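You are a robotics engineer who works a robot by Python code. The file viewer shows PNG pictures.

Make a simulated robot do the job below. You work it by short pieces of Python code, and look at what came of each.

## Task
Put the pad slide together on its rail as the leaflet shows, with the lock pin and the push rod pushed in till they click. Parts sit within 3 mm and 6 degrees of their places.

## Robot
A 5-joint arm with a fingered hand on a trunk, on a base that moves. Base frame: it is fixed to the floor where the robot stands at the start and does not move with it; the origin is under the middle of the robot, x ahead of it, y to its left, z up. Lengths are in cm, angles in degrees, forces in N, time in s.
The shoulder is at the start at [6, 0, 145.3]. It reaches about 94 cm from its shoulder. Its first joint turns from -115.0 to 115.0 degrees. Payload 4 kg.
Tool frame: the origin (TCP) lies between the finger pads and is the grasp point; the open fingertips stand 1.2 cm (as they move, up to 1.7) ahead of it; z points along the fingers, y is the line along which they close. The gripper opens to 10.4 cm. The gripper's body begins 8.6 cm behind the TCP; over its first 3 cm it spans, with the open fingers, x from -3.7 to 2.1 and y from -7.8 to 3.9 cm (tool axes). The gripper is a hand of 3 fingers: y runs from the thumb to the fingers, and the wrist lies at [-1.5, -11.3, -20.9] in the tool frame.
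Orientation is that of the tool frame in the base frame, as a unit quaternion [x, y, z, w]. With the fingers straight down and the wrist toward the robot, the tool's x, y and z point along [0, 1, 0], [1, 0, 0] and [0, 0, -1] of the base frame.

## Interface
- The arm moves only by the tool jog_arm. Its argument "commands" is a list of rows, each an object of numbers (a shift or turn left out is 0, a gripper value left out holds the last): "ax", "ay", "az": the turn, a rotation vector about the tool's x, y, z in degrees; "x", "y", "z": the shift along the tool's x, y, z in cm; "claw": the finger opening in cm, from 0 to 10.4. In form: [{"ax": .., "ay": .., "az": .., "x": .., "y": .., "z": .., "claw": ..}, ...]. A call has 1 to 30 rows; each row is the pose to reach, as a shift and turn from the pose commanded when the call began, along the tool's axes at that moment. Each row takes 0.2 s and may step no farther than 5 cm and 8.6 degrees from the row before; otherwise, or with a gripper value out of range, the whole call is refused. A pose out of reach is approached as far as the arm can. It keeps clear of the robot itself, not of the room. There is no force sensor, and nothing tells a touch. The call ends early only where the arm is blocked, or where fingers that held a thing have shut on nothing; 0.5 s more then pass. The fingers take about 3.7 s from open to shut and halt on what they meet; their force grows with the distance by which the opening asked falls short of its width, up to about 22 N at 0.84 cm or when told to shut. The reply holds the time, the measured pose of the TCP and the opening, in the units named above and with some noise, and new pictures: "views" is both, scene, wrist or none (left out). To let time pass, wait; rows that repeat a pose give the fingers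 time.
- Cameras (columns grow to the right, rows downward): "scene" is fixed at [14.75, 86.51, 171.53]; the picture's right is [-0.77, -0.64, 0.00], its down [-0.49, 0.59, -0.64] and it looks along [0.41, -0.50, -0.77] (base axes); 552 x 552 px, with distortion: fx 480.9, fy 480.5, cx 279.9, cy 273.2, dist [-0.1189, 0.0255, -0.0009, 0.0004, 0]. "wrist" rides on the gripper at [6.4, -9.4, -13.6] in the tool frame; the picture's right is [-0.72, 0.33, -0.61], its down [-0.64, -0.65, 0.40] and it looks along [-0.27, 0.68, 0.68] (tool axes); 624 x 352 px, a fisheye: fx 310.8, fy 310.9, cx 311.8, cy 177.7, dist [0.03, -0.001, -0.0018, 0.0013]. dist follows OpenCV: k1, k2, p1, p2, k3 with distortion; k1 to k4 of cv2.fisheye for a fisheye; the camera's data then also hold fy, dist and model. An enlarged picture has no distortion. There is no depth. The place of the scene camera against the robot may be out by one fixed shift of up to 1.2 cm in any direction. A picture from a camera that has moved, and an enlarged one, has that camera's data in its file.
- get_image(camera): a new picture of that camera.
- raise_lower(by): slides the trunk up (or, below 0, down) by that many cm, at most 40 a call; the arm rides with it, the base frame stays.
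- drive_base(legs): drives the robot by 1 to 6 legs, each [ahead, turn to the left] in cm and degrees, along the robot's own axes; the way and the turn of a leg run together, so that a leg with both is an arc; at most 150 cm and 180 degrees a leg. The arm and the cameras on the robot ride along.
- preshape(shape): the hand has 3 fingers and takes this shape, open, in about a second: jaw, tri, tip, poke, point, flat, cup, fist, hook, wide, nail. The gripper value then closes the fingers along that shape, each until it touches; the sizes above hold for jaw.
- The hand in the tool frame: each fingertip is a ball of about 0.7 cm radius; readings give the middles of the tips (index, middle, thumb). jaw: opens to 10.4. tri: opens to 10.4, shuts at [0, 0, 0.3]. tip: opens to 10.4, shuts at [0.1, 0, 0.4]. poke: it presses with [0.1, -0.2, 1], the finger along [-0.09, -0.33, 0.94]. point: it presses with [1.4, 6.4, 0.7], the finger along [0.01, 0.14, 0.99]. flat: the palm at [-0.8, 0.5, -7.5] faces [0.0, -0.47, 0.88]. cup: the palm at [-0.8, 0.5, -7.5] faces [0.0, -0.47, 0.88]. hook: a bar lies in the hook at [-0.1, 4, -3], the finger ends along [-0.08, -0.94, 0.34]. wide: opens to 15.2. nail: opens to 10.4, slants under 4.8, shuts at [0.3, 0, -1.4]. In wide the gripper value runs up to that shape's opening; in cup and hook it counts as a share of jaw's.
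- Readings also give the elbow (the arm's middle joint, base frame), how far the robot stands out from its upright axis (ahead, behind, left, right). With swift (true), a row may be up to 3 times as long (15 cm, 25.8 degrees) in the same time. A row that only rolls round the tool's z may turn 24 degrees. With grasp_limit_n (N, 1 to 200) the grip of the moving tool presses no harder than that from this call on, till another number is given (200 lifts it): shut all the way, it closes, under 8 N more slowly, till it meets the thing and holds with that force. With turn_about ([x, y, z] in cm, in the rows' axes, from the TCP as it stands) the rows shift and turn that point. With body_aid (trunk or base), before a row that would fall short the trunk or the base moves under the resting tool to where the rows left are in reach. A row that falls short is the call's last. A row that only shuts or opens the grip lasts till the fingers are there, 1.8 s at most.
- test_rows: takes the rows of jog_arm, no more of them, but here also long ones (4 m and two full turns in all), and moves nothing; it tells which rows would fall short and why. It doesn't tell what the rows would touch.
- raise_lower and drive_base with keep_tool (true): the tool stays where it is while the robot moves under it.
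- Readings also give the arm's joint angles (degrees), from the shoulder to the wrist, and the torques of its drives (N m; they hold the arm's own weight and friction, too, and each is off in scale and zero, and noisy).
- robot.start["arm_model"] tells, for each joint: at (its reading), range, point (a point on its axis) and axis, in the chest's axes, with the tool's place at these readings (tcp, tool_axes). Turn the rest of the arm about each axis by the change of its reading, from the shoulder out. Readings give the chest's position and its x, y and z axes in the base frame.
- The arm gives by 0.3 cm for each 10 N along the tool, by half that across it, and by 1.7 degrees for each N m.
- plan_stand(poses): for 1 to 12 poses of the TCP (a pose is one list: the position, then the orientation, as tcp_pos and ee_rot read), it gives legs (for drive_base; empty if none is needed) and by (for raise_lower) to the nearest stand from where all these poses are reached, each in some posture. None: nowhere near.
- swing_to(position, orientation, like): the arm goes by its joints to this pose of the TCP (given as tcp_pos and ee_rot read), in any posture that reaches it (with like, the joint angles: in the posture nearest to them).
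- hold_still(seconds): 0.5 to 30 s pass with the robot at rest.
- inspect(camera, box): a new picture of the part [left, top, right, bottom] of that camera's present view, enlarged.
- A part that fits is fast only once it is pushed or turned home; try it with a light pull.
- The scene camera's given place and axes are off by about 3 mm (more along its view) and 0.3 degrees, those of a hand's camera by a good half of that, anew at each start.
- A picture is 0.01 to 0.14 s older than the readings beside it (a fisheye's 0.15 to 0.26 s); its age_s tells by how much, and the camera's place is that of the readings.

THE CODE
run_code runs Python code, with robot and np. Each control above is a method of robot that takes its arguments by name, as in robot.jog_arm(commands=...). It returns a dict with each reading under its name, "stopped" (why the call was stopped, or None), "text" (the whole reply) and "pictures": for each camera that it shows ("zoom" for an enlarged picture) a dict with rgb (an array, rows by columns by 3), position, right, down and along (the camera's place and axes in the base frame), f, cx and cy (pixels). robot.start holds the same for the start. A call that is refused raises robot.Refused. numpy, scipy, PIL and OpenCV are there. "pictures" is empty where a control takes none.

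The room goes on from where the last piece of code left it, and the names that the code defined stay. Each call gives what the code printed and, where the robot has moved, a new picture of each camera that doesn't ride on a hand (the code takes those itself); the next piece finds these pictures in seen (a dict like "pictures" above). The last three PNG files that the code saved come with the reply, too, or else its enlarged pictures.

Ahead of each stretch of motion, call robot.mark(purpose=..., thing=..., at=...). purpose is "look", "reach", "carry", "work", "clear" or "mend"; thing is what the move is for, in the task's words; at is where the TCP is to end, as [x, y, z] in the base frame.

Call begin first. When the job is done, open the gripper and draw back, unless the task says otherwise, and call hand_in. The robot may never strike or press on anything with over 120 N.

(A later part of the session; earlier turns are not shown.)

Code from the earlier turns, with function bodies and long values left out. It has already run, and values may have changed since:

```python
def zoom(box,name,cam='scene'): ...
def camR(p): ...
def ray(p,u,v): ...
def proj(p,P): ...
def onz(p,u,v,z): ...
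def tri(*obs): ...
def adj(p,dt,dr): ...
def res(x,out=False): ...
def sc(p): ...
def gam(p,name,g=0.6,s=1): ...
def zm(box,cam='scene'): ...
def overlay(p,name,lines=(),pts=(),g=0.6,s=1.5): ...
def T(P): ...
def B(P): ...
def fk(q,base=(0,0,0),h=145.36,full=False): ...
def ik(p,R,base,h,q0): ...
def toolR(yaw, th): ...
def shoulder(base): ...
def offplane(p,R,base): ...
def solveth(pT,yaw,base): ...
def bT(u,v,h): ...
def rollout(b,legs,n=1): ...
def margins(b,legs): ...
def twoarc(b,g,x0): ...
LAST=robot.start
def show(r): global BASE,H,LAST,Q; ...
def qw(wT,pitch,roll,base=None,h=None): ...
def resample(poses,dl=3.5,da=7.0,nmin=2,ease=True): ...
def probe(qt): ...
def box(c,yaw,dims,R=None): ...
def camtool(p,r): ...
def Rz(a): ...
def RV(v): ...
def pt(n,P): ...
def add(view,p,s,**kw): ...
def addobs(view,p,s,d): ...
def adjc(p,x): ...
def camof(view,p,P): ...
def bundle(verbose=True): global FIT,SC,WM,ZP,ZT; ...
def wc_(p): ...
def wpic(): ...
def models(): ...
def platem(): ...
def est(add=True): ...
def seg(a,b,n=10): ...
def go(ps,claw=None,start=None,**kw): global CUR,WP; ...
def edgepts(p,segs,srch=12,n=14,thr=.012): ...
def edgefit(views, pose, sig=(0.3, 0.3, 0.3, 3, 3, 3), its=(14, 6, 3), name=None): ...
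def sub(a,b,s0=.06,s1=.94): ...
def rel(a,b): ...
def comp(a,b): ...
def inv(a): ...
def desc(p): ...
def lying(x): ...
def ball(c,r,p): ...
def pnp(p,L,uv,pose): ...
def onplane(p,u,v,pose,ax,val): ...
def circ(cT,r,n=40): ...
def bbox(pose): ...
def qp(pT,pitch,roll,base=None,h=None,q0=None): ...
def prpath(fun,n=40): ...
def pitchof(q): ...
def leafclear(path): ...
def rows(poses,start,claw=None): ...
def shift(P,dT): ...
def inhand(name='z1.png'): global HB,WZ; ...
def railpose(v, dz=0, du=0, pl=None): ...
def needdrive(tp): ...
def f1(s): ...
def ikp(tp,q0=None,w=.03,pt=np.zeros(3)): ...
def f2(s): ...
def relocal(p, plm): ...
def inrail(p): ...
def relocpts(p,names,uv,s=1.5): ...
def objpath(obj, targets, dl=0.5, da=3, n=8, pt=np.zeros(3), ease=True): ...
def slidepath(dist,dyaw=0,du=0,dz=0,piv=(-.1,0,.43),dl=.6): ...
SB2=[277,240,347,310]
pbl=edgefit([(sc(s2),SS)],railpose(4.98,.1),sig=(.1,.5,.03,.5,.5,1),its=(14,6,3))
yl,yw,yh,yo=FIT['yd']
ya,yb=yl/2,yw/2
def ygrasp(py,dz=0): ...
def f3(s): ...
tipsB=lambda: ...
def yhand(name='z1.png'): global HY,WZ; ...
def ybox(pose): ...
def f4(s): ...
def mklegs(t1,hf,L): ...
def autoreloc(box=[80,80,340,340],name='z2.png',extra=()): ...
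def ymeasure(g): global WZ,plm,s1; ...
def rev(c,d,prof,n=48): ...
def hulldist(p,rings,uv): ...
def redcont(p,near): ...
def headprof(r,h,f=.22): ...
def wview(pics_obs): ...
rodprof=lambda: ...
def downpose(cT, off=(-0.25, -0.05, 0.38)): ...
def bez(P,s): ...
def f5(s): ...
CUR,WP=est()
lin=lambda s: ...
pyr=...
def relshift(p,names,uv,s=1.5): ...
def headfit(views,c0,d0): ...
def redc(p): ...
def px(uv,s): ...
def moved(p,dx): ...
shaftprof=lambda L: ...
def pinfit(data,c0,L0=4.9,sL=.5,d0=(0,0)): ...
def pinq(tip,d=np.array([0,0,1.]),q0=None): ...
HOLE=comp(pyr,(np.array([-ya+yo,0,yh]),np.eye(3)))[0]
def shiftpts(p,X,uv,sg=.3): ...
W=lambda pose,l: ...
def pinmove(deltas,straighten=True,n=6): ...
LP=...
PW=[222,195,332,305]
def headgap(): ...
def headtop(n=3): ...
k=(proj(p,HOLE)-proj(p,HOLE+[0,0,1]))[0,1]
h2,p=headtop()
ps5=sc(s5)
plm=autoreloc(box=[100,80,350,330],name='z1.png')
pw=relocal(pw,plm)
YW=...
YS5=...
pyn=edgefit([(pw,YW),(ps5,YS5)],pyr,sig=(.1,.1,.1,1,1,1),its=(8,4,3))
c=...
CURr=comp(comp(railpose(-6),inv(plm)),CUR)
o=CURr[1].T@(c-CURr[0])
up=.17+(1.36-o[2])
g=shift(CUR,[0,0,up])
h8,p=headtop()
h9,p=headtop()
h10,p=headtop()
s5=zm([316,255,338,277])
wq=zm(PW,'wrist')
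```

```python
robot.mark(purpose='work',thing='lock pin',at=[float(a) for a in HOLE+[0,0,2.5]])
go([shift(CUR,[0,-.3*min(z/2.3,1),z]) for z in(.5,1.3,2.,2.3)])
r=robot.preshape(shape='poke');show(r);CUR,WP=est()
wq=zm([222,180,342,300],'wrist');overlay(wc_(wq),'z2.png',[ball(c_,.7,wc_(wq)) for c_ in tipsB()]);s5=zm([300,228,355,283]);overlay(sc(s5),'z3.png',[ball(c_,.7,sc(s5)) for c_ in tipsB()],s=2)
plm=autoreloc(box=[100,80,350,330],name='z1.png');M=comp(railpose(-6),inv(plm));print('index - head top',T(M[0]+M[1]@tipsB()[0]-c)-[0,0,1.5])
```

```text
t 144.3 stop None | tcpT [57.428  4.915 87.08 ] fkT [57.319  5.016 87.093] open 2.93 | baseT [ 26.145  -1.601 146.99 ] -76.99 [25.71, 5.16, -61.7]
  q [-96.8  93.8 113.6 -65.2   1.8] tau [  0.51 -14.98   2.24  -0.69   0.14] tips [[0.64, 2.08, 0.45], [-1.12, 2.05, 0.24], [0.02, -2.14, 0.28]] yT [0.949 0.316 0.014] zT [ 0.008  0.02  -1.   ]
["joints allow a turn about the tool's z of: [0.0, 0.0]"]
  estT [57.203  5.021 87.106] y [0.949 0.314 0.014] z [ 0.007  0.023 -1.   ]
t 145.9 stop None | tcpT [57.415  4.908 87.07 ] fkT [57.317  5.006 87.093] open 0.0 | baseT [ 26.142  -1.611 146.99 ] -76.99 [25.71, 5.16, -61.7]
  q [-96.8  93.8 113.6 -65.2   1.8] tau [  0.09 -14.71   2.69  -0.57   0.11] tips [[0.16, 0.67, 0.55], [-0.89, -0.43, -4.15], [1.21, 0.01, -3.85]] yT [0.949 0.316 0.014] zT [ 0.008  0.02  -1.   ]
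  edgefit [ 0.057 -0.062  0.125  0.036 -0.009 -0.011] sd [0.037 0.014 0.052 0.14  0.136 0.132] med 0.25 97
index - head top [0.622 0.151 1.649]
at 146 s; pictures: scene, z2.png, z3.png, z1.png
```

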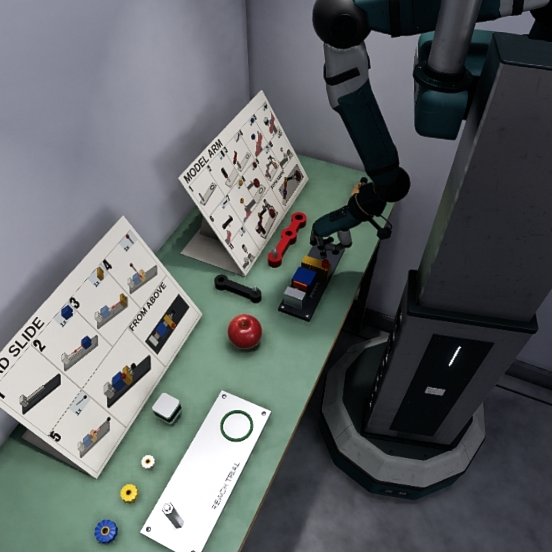

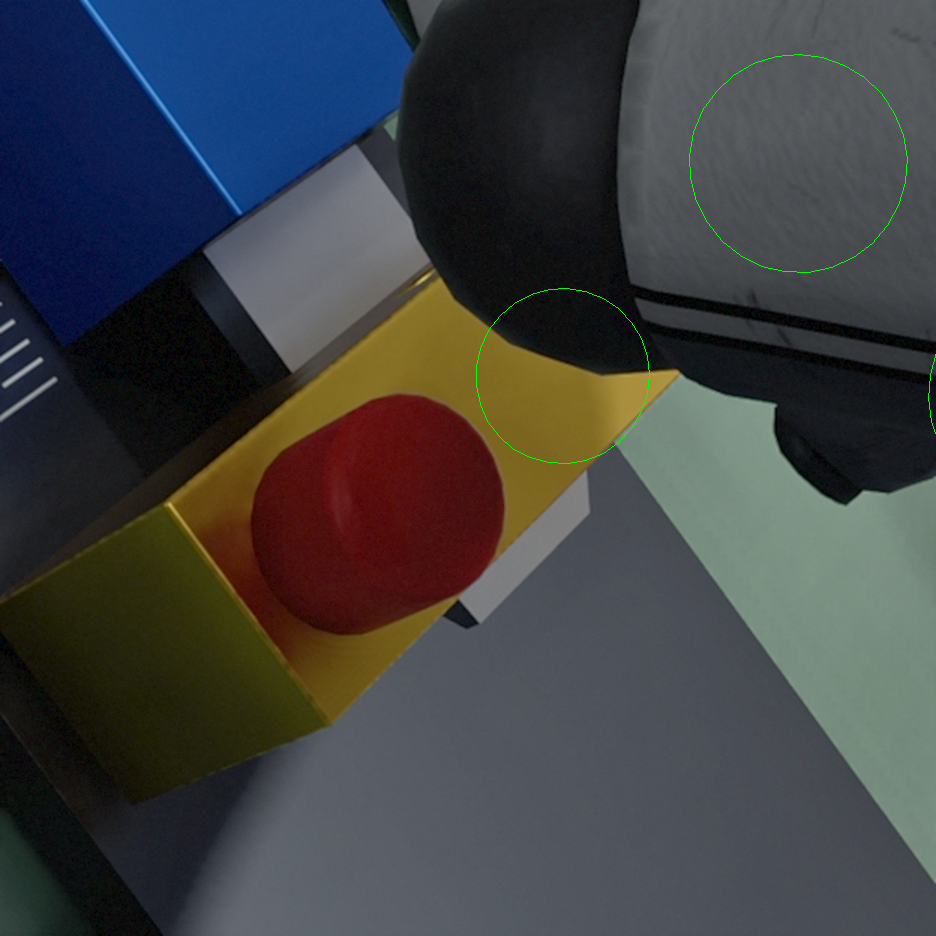

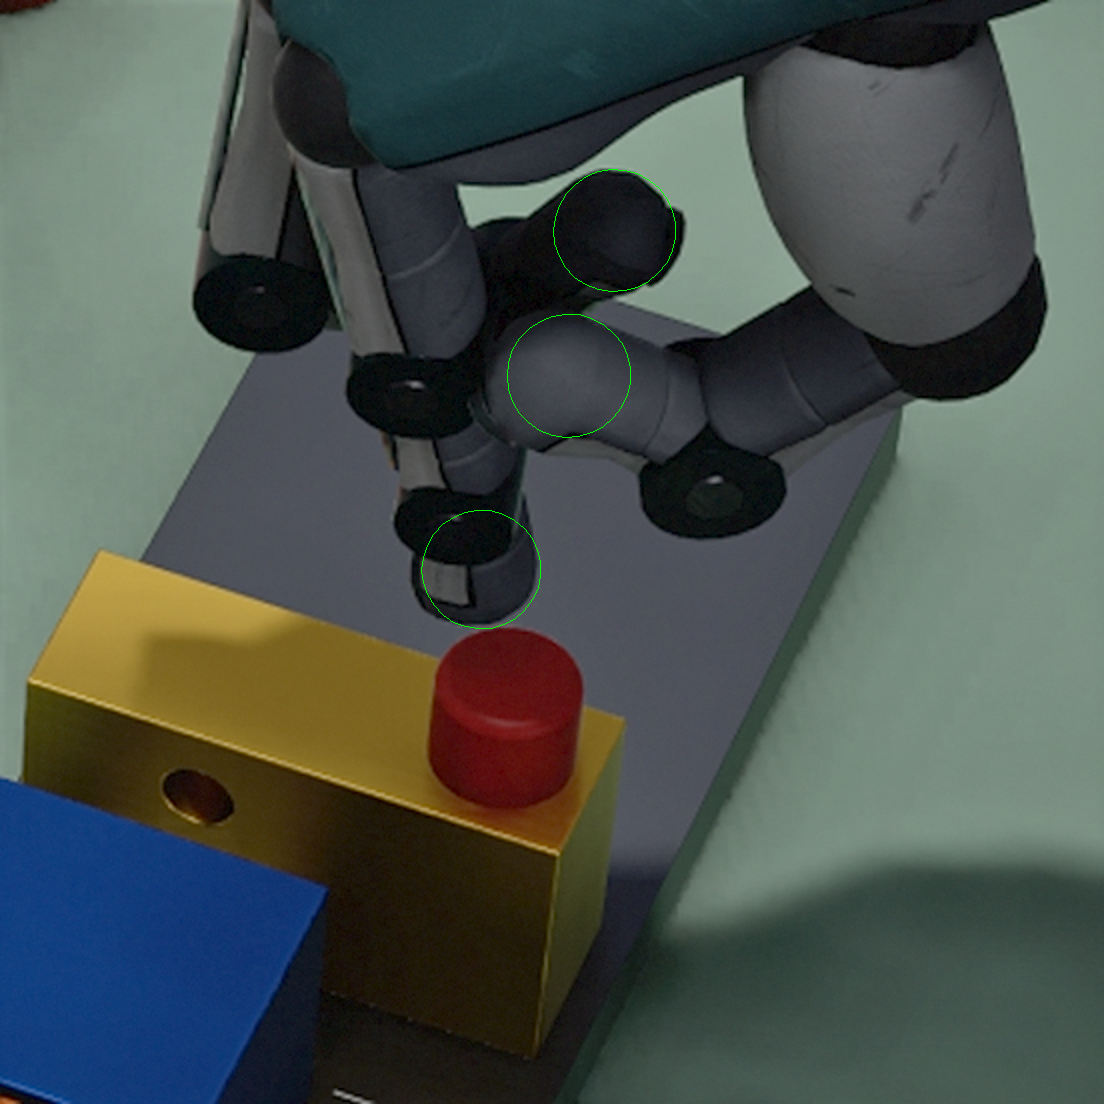

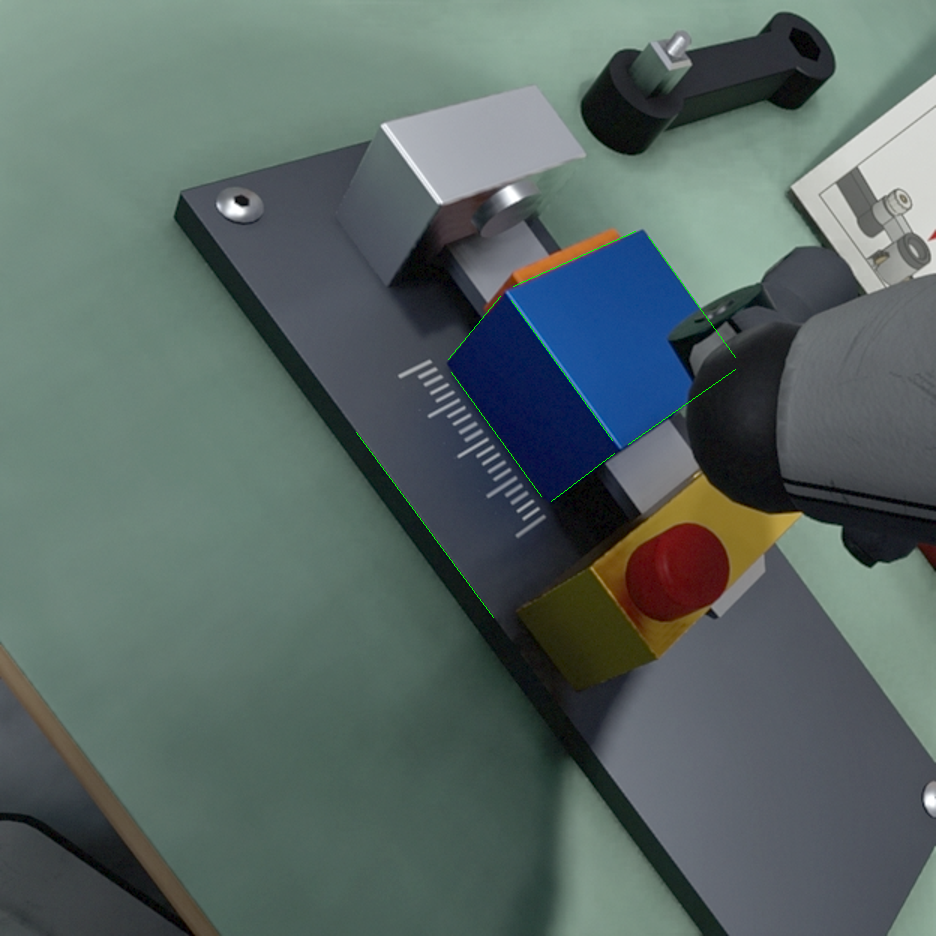

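```python
go([shift(CUR,d_) for d_ in([-.3,-.07,-.2],[-.5,-.12,-.55],[-.52,-.12,-.9],[-.52,-.12,-1.2],[-.52,-.12,-1.4],[-.52,-.12,-1.4])])
sa=zm([316,255,338,277]);gam(sa,'z1.png',.55,1.5)
if abs(LAST['fingertips'][0][1]-.67)<.45 and abs(LAST['fingertips'][0][0]-.16)<.3:
    go([shift(CUR,[0,0,-z]) for z in(.25,.5,.75,.75,.75)])
    sb=zm([316,255,338,277]);gam(sb,'z2.png',.55,1.5)
gam(zm(PW,'wrist'),'z3.png',.6,1.2)
```

```text
t 147.6 stop None | tcpT [56.861  4.965 85.63 ] fkT [56.705  4.912 85.729] open 0.0 | baseT [ 26.155  -1.604 146.99 ] -76.99 [25.7, 5.16, -61.7]
  q [-97.   96.3 111.6 -65.6   1.9] tau [  0.24 -14.52   3.03  -0.35   0.05] tips [[0.22, 0.01, 0.29], [-0.79, -0.41, -4.74], [0.56, -0.26, -4.11]] yT [0.949 0.316 0.015] zT [ 0.008  0.023 -1.   ]
["joints allow a turn about the tool's z of: [0.0, 0.0]"]
  estT [56.629  4.874 85.674] y [0.948 0.317 0.014] z [ 0.006  0.025 -1.   ]
at 148 s; pictures: scene, z1.png, z3.png
```

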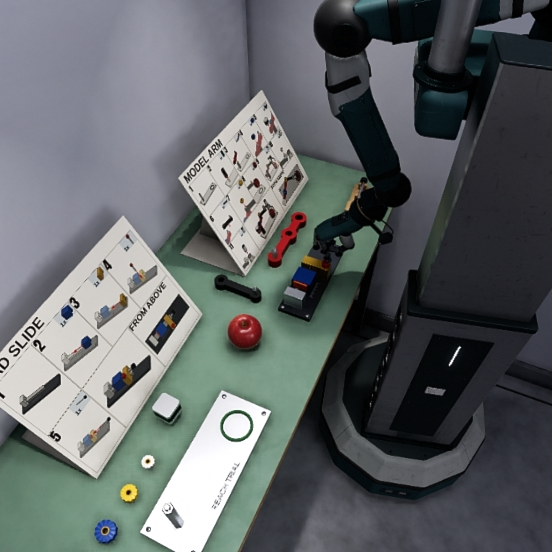

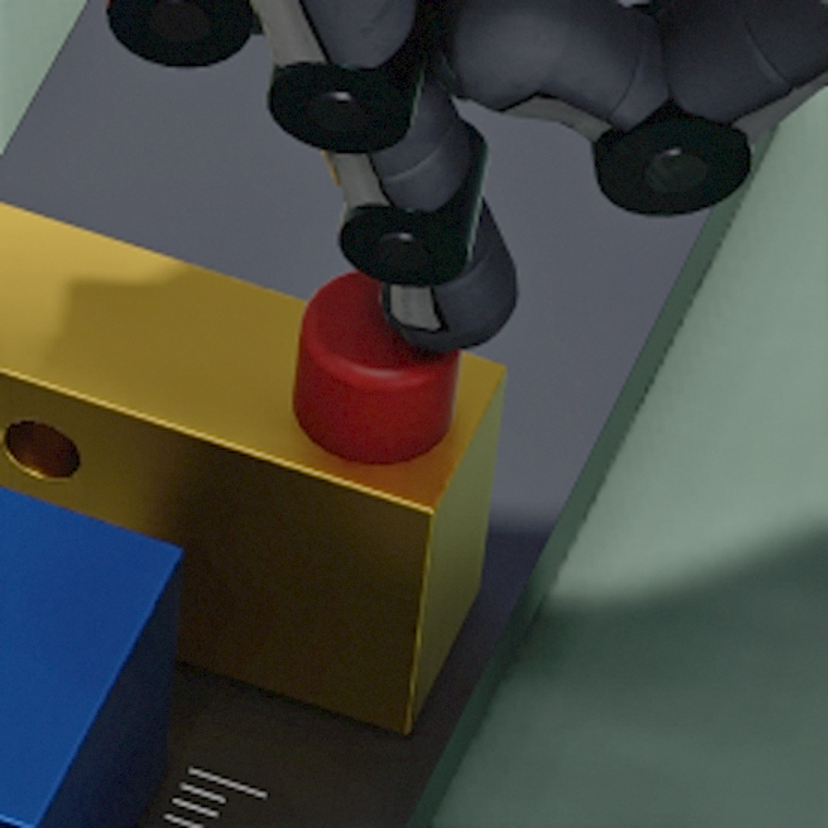

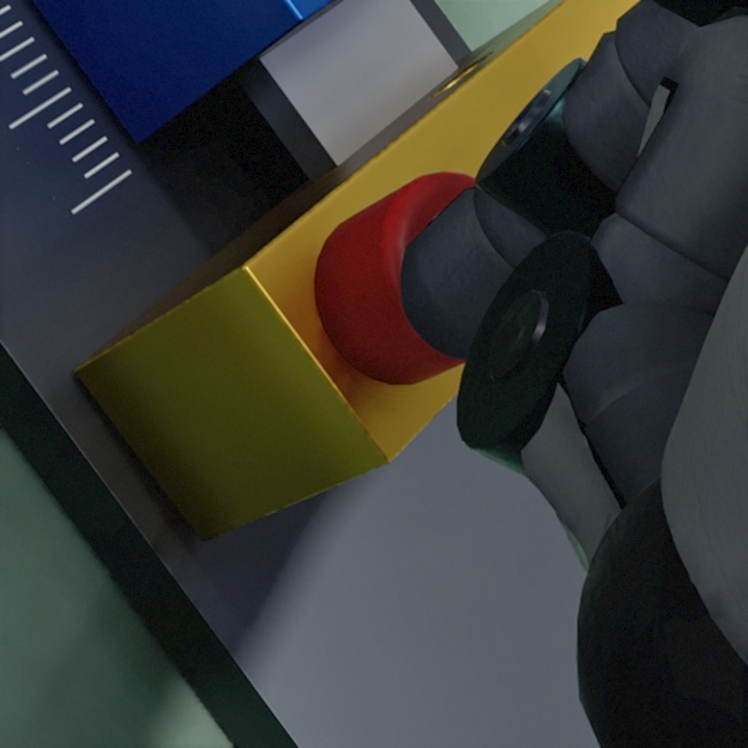

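```python
print(T(tipsB()[0]-c))
go([shift(CUR,d_) for d_ in([.05,0,.3],[.4,.05,.35],[.66,.08,.2],[.68,.08,-.1],[.68,.08,-.35],[.68,.08,-.6],[.68,.08,-.6])])
sa=zm([316,255,338,277]);gam(sa,'z1.png',.55,1.5);print(T(tipsB()[0]-c))
if np.linalg.norm(T(tipsB()[0]-c)[:2])<.35:
    go([shift(CUR,[0,0,-z]) for z in(.2,.45,.7,.7,.7)])
    sb=zm([316,255,338,277]);gam(sb,'z2.png',.55,1.5);print(T(tipsB()[0]-c))
gam(zm(PW,'wrist'),'z3.png',.6,1.2)
```

```text
[-0.729 -0.086  2.225]
t 149.1 stop None | tcpT [57.629  5.161 85.56 ] fkT [57.488  5.218 85.506] open 0.0 | baseT [ 26.005  -1.584 146.94 ] -76.99 [25.71, 5.16, -61.7]
  q [-96.9  96.2 110.3 -64.6   2. ] tau [ -0.19 -10.53   2.63   1.1   -0.05] tips [[0.31, -0.23, 0.26], [-0.79, -0.41, -4.74], [0.56, -0.26, -4.11]] yT [0.95  0.313 0.016] zT [ 0.009  0.024 -1.   ]
["joints allow a turn about the tool's z of: [0.0, 0.0]"]
  estT [57.508  5.213 85.553] y [0.949 0.316 0.019] z [ 0.011  0.026 -1.   ]
[-0.105  0.262  2.131]
t 150.6 stop None | tcpT [57.667  5.223 85.54 ] fkT [57.473  5.146 85.348] open 0.0 | baseT [ 26.034  -1.705 146.89 ] -77.0 [25.71, 5.15, -61.7]
  q [-97.   96.5 110.1 -64.9   2.2] tau [-1.29 -3.69  1.79  3.25 -0.16] tips [[0.35, -0.3, 0.21], [-0.79, -0.41, -4.74], [0.65, -0.36, -4.1]] yT [0.95  0.313 0.023] zT [ 0.015  0.03  -0.999]
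["joints allow a turn about the tool's z of: [0.0, 0.0]"]
  estT [57.545  5.187 85.58 ] y [0.949 0.314 0.024] z [ 0.015  0.031 -0.999]
[-0.147  0.252  2.207]
at 151 s; pictures: scene, z1.png, z2.png, z3.png
```

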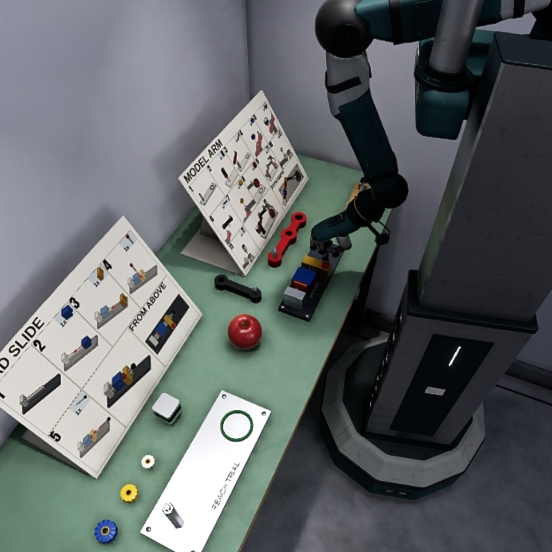

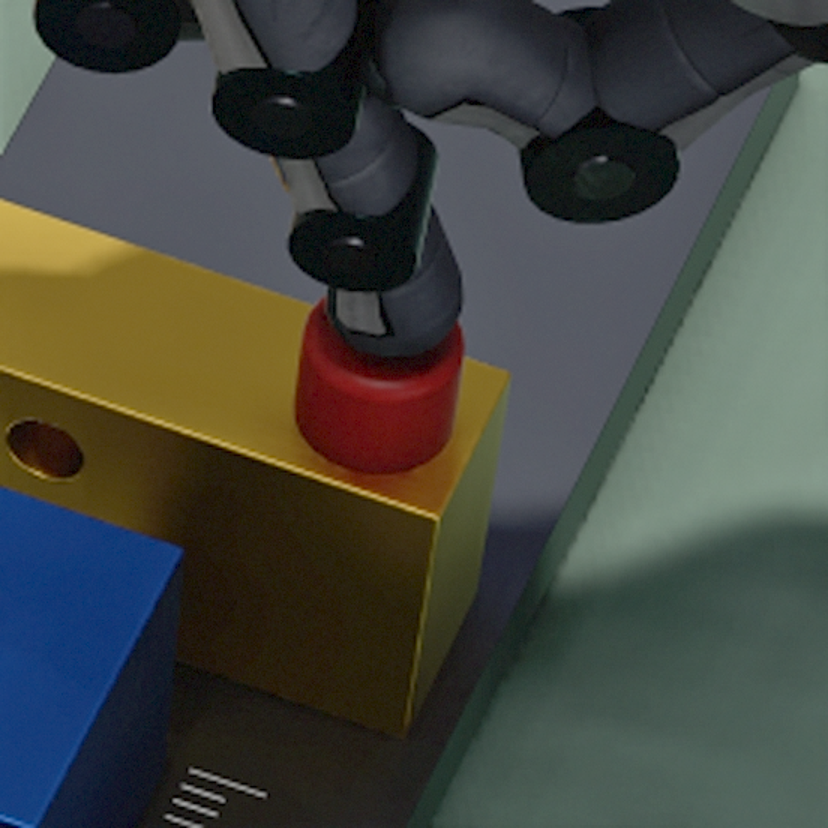

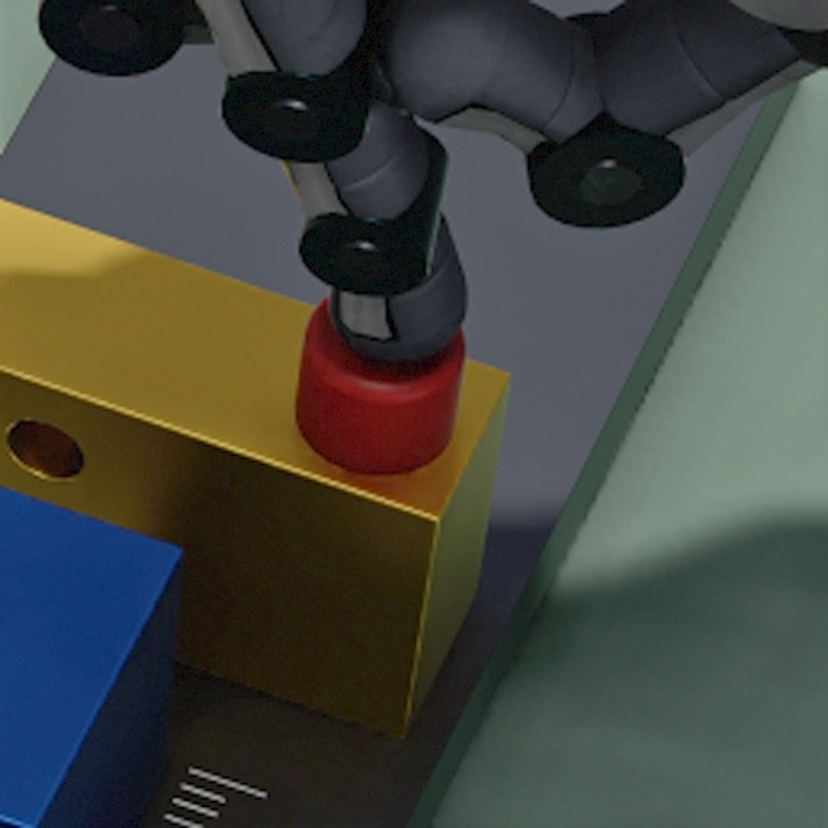

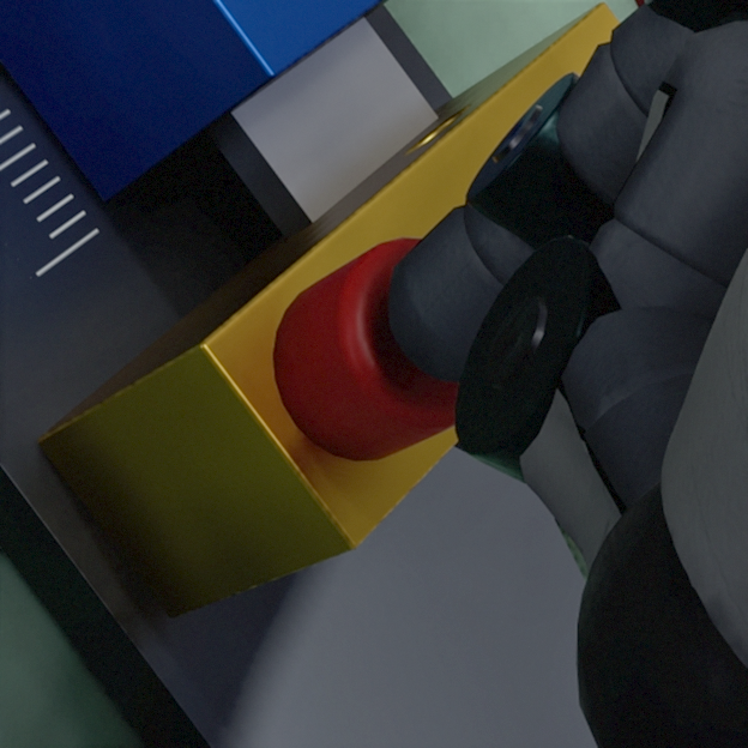

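```python
go([shift(CUR,[0,0,z]) for z in(.6,1.3,2.1,2.7,3.)])
h11,p=headtop();print((h11-h2)/k);gam(zm([316,255,338,277]),'z1.png',.55,1.5)
r=robot.preshape(shape='tip');show(r);CUR,WP=est()
go([CUR,shift(CUR,[-.1,0,-.4]),shift(CUR,[-.2,0,-.9]),shift(CUR,[-.2,0,-1.2]),shift(CUR,[-.2,0,-1.2]),shift(CUR,[-.2,0,-1.2])],claw=3.0)
wq=zm([222,160,372,310],'wrist');overlay(wc_(wq),'z2.png',[ball(c_,.7,wc_(wq)) for c_ in tipsB()]);s5=zm([295,223,360,288]);overlay(sc(s5),'z3.png',[ball(c_,.7,sc(s5)) for c_ in tipsB()],s=2)
```

```text
t 152.6 stop None | tcpT [57.595  5.035 87.4  ] fkT [57.523  4.915 87.309] open 0.0 | baseT [ 26.16   -1.698 146.9  ] -77.0 [25.71, 5.15, -61.7]
  q [-96.7  93.2 114.  -65.    1.7] tau [  0.39 -15.28   2.35  -0.67   0.14] tips [[0.22, 0.07, 0.26], [-0.79, -0.41, -4.74], [0.65, -0.35, -4.12]] yT [0.95  0.312 0.014] zT [ 0.008  0.02  -1.   ]
["joints allow a turn about the tool's z of: [0.0, 0.0]"]
  estT [57.429  5.12  87.409] y [0.95  0.313 0.013] z [ 0.007  0.021 -1.   ]
0.059379269329789715
t 153.5 stop None | tcpT [57.595  5.035 87.39 ] fkT [57.522  4.92  87.309] open 9.58 | baseT [ 26.16   -1.698 146.9  ] -76.99 [25.71, 5.16, -61.7]
  q [-96.7  93.2 114.  -65.    1.7] tau [ -0.16 -14.94   2.56  -0.72   0.12] tips [[0.03, 5.57, 0.34], [-0.79, -0.41, -4.74], [0.12, -5.49, 0.29]] yT [0.95  0.312 0.014] zT [ 0.008  0.02  -1.   ]
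t 156.2 stop None | tcpT [57.332  4.982 86.25 ] fkT [57.244  4.901 86.06 ] open 3.12 | baseT [ 26.153  -1.686 146.9  ] -76.99 [25.71, 5.16, -61.7]
  q [-96.8  95.3 111.9 -64.9   1.8] tau [  0.19 -15.19   2.94  -0.74   0.11] tips [[-0.03, 2.25, 0.47], [-0.79, -0.41, -4.74], [0.02, -2.28, 0.35]] yT [0.948 0.317 0.012] zT [ 0.005  0.023 -1.   ]
["joints allow a turn about the tool's z of: [0.0, 0.0]"]
  estT [57.348  5.067 86.182] y [0.949 0.316 0.015] z [ 0.008  0.023 -1.   ]
at 156 s; pictures: scene, z1.png, z2.png, z3.png
```

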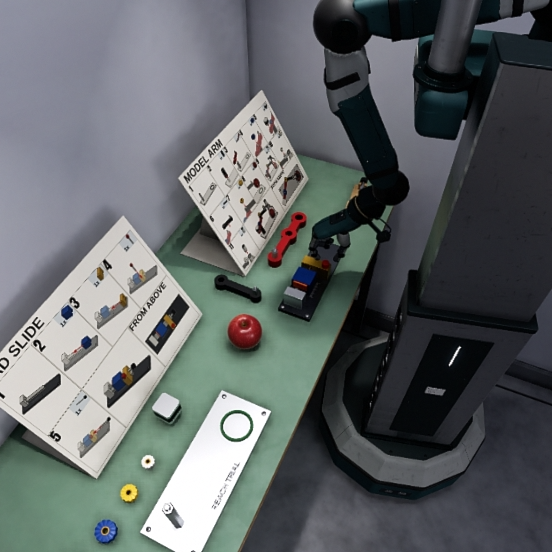

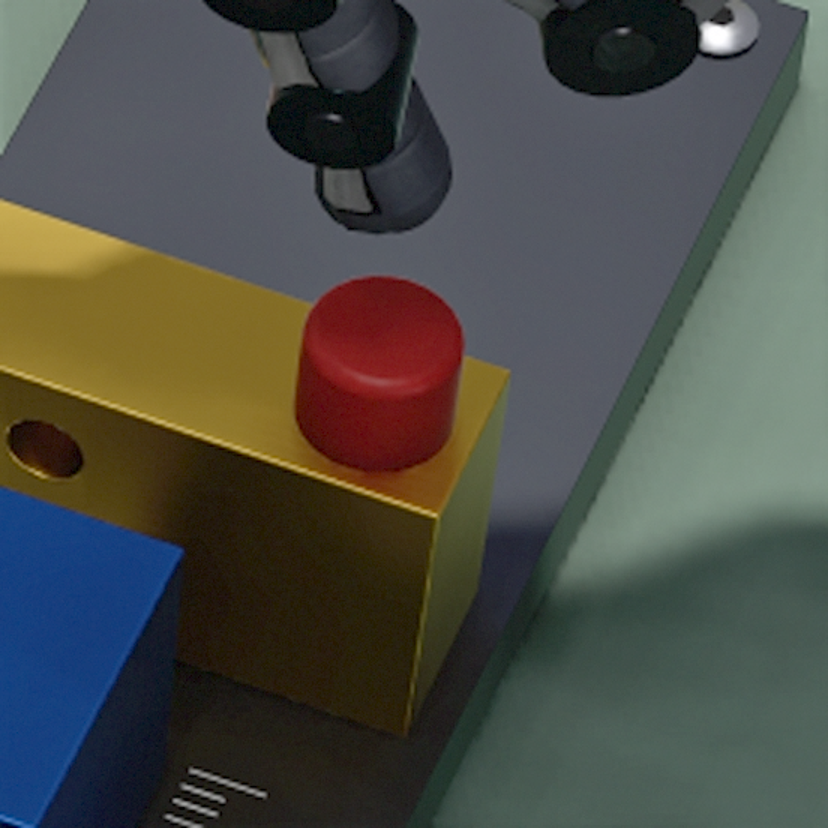

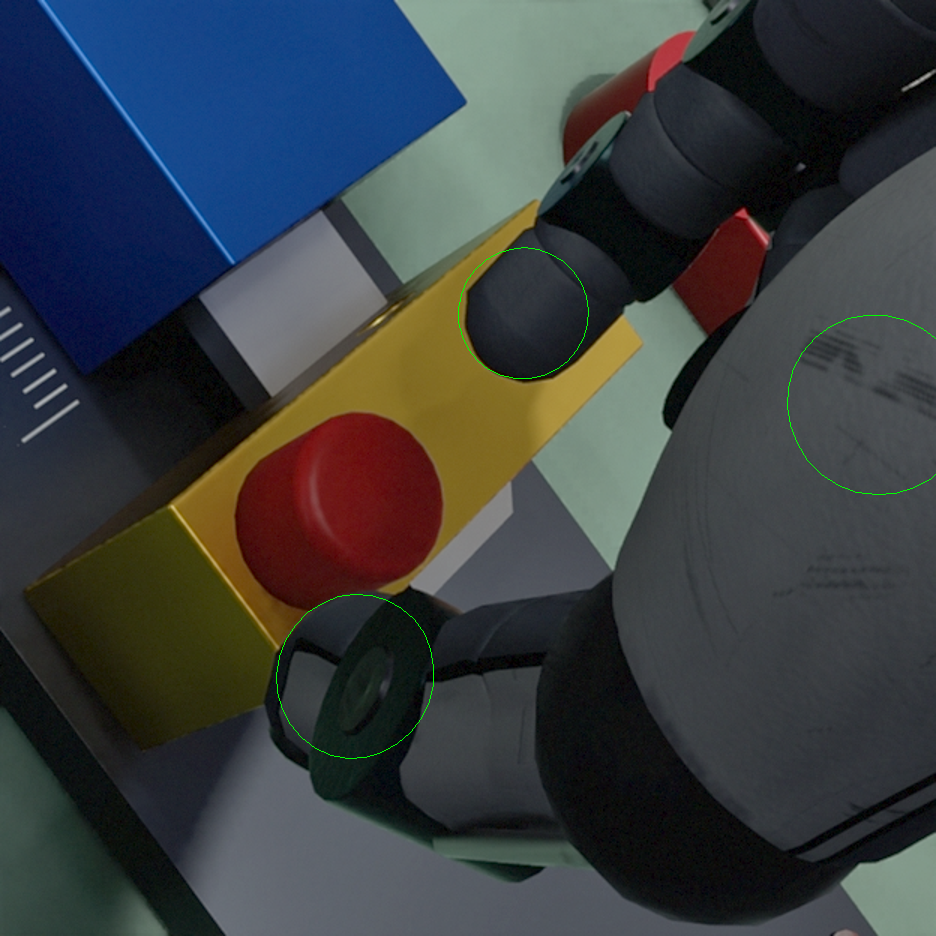

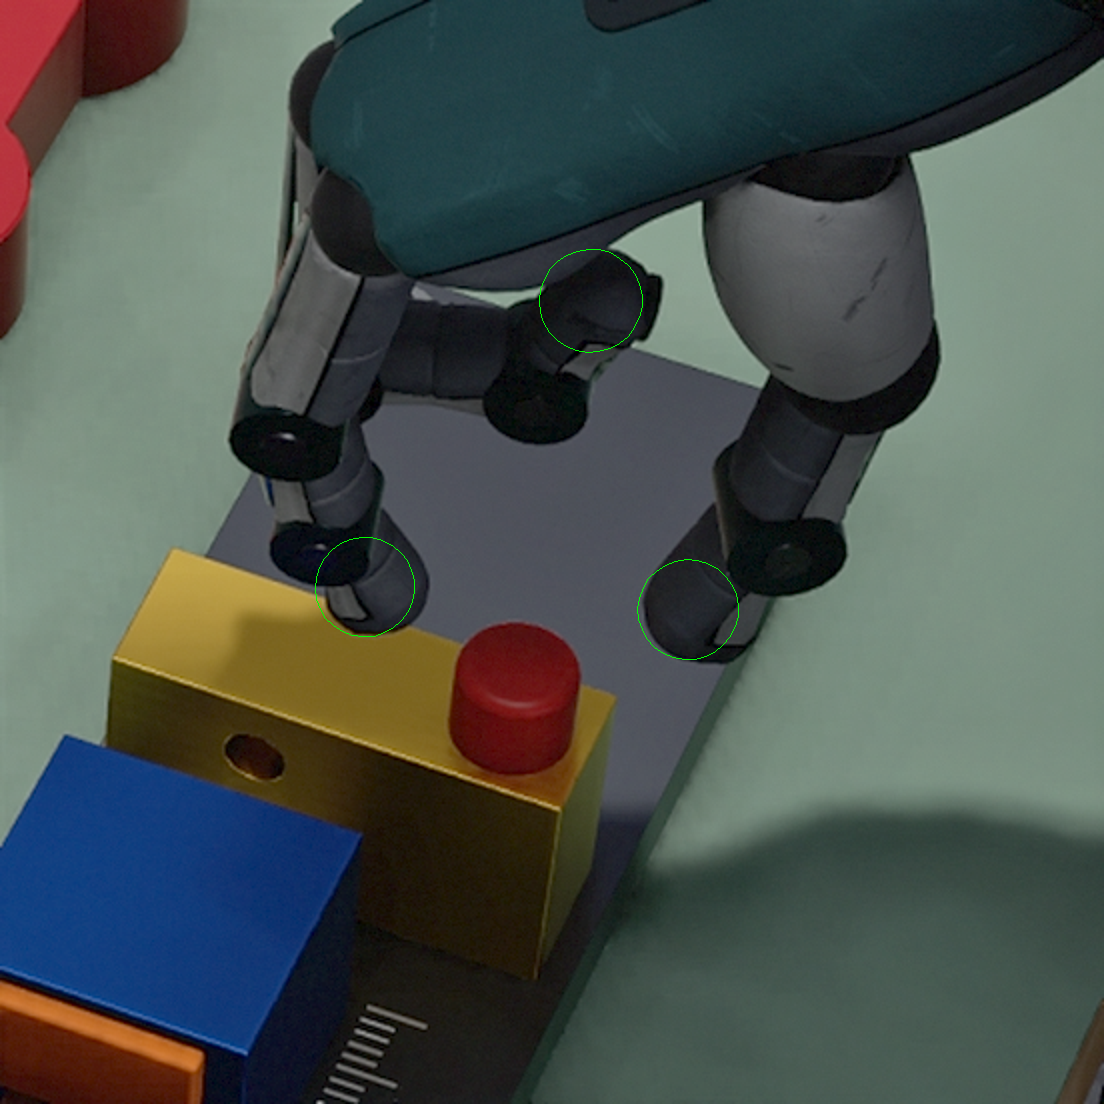

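```python
plm=autoreloc(box=[100,80,350,330],name='z1.png');M=comp(railpose(-6),inv(plm));CURr=comp(M,CUR)
hc=headfit([relocal(wc_(wq),plm),sc(zm([316,255,338,277]))],c,np.array([0,0,1.]));print(T(hc),T(c))
o=CURr[1].T@(c-CURr[0]);print(o);mv=o-[-.02,0,1.25]
g=comp(CUR,(mv,np.eye(3)));go(resample(seg(CUR,g),.6)+[g])
plm=autoreloc(box=[100,80,350,330],name='z1.png');CURr=comp(comp(railpose(-6),inv(plm)),CUR);o=CURr[1].T@(c-CURr[0]);print(o)
g=comp(CUR,((o-[-.02,0,1.25])*.7,np.eye(3)))
go([g]*8,claw=0,grasp_limit_n=16)
h12,p=headtop();print((h12-h2)/k);gam(zm([316,255,338,277]),'z2.png',.55,1.5);gam(zm(PW,'wrist'),'z3.png',.6,1.2)
```

```text
edgefit [ 0.143  0.033 -0.012  0.017 -0.034  0.023] sd [0.034 0.012 0.045 0.138 0.134 0.129] med 0.2 107
[57.313  5.196 83.133] [57.3    5.179 83.164]
[ 0.158 -0.027  2.79 ]
t 157.3 stop None | tcpT [57.309  5.165 84.63 ] fkT [57.253  5.09  84.556] open 3.12 | baseT [ 26.163  -1.689 146.9  ] -76.99 [25.71, 5.16, -61.7]
  q [-97.1  97.7 108.9 -64.4   2. ] tau [  0.2  -14.28   1.92  -0.66   0.07] tips [[-0.03, 2.25, 0.47], [-0.79, -0.41, -4.74], [0.02, -2.28, 0.35]] yT [0.948 0.317 0.011] zT [ 0.004  0.024 -1.   ]
["joints allow a turn about the tool's z of: [0.0, 0.0]"]
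  estT [57.226  5.184 84.63 ] y [0.948 0.317 0.014] z [ 0.006  0.026 -1.   ]
  edgefit [-0.009 -0.056 -0.085  0.022 -0.02   0.027] sd [0.034 0.012 0.042 0.137 0.133 0.128] med 0.22 107
[-0.017  0.044  1.318]
t 160.1 stop None | tcpT [57.347  5.113 84.46 ] fkT [57.377  5.048 84.497] open 1.4 | baseT [ 26.189  -1.706 146.9  ] -76.99 [25.71, 5.16, -61.7]
  q [-97.   97.8 108.7 -64.4   2. ] tau [ -0.19 -13.99   2.82  -0.44   0.06] tips [[0.17, 1.43, 0.45], [-0.85, -0.24, -5.85], [-0.02, -1.37, 0.12]] yT [0.948 0.319 0.012] zT [ 0.005  0.023 -1.   ]
["joints allow a turn about the tool's z of: [0.0, 0.0]"]
  estT [57.278  5.053 84.5  ] y [0.948 0.317 0.015] z [ 0.007  0.026 -1.   ]
0.04484980558420688
at 160 s; pictures: scene, z1.png, z2.png, z3.png
```

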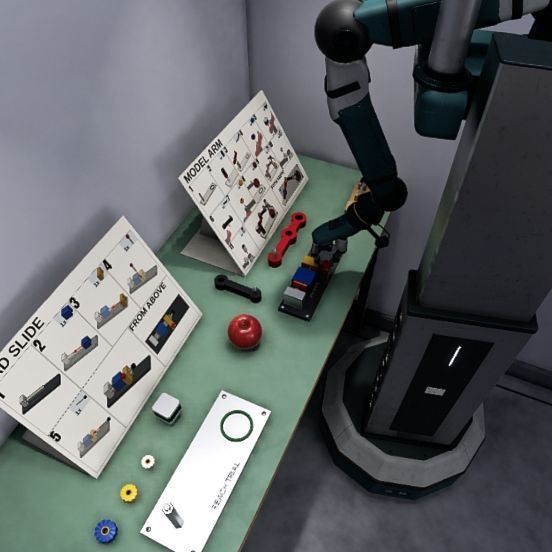

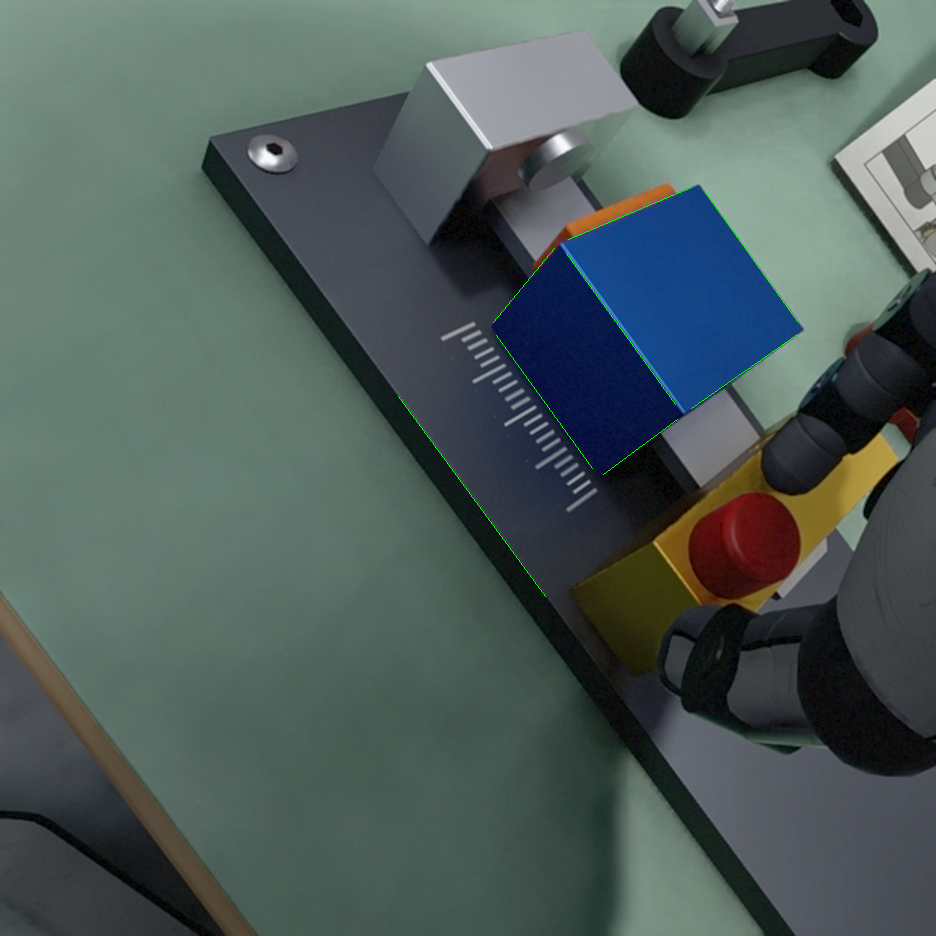

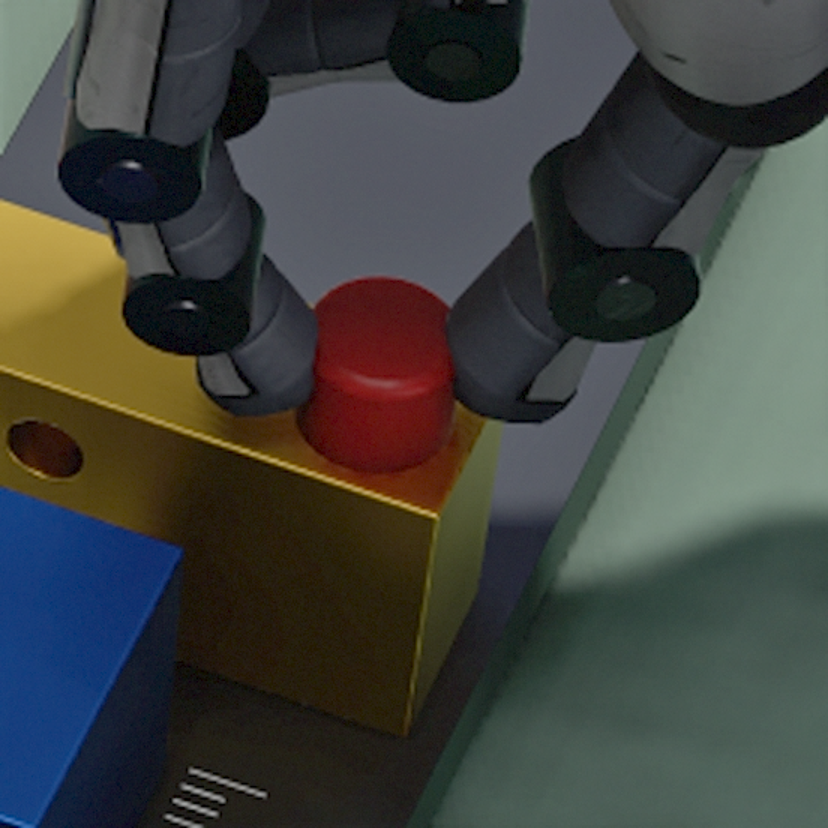

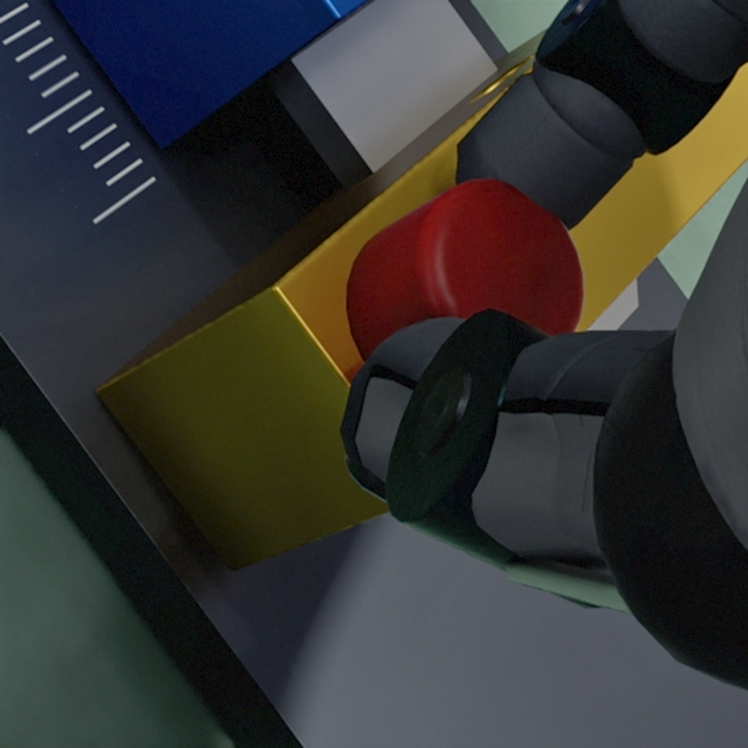

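```python
go([shift(CUR,[0,0,z]) for z in(.15,.3,.45,.55,.55,.55)])
h13,p=headtop();print((h13-h12)/k);gam(zm([316,255,338,277]),'z2.png',.55,1.5);gam(zm(PW,'wrist'),'z3.png',.6,1.2)
```

```text
t 161.4 stop None | tcpT [57.453  5.084 84.96 ] fkT [57.316  4.971 84.845] open 1.38 | baseT [ 26.204  -1.689 146.9  ] -76.99 [25.7, 5.16, -61.7]
  q [-96.9  97.2 109.5 -64.4   1.9] tau [ -0.31 -16.62   3.26  -1.16   0.22] tips [[0.17, 1.43, 0.45], [-0.85, -0.24, -5.85], [0.21, -1.3, 0.25]] yT [0.949 0.314 0.013] zT [ 0.006  0.021 -1.   ]
["joints allow a turn about the tool's z of: [0.0, 0.0]"]
  estT [57.359  5.123 84.784] y [0.948 0.317 0.013] z [ 0.005  0.024 -1.   ]
-0.29370750107093846
at 161 s; pictures: scene, z2.png, z3.png
```

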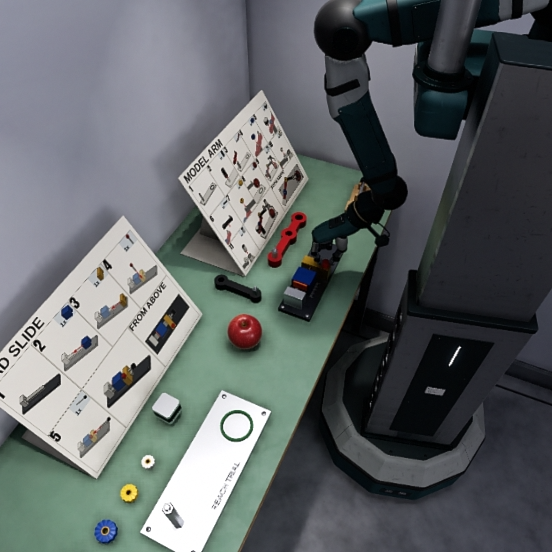

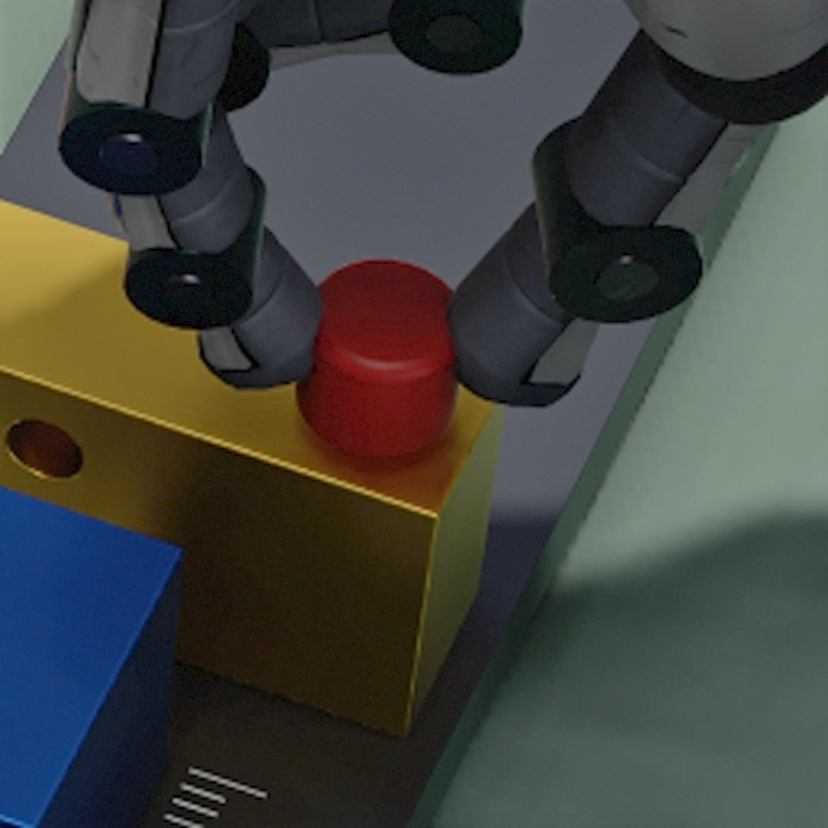

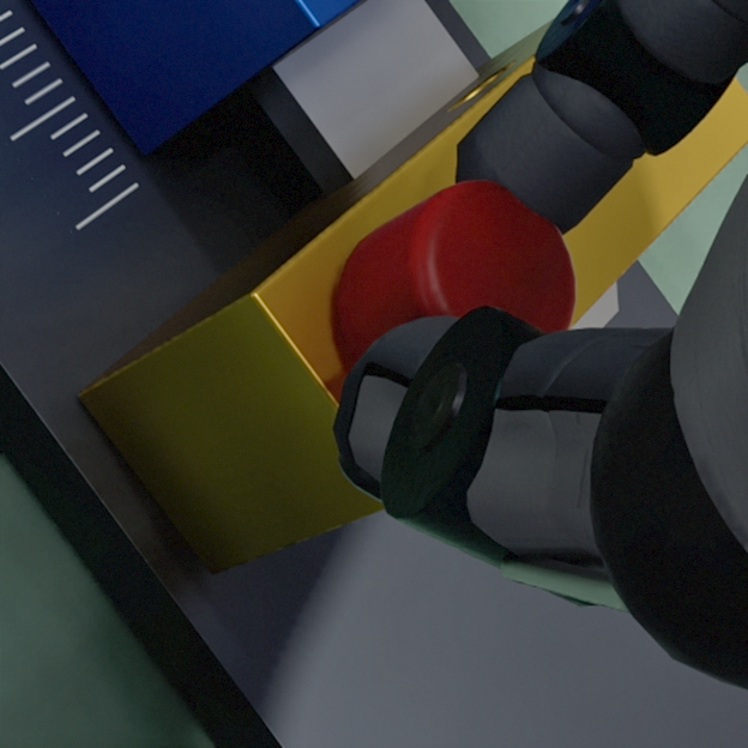

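```python
go([shift(CUR,[0,0,z]) for z in(.15,.3,.4,.4,.4)])
h14,p=headtop();print((h14-h12)/k);gam(zm([316,255,338,277]),'z2.png',.55,1.5);gam(zm(PW,'wrist'),'z3.png',.6,1.2)
```

```text
t 162.5 stop None | tcpT [57.442  5.119 85.34 ] fkT [57.515  5.105 85.253] open 1.38 | baseT [ 26.39   -1.616 146.88 ] -77.0 [25.71, 5.15, -61.7]
  q [-97.   96.5 110.3 -64.5   1.9] tau [ -0.06 -17.25   2.68  -1.56   0.19] tips [[0.17, 1.43, 0.45], [-0.85, -0.24, -5.85], [0.26, -1.33, 0.35]] yT [0.948 0.317 0.012] zT [ 0.005  0.023 -1.   ]
["joints allow a turn about the tool's z of: [0.0, 0.0]"]
  estT [57.454  4.99  85.496] y [0.949 0.316 0.014] z [ 0.006  0.024 -1.   ]
-0.6251094512496046
at 163 s; pictures: scene, z2.png, z3.png
```

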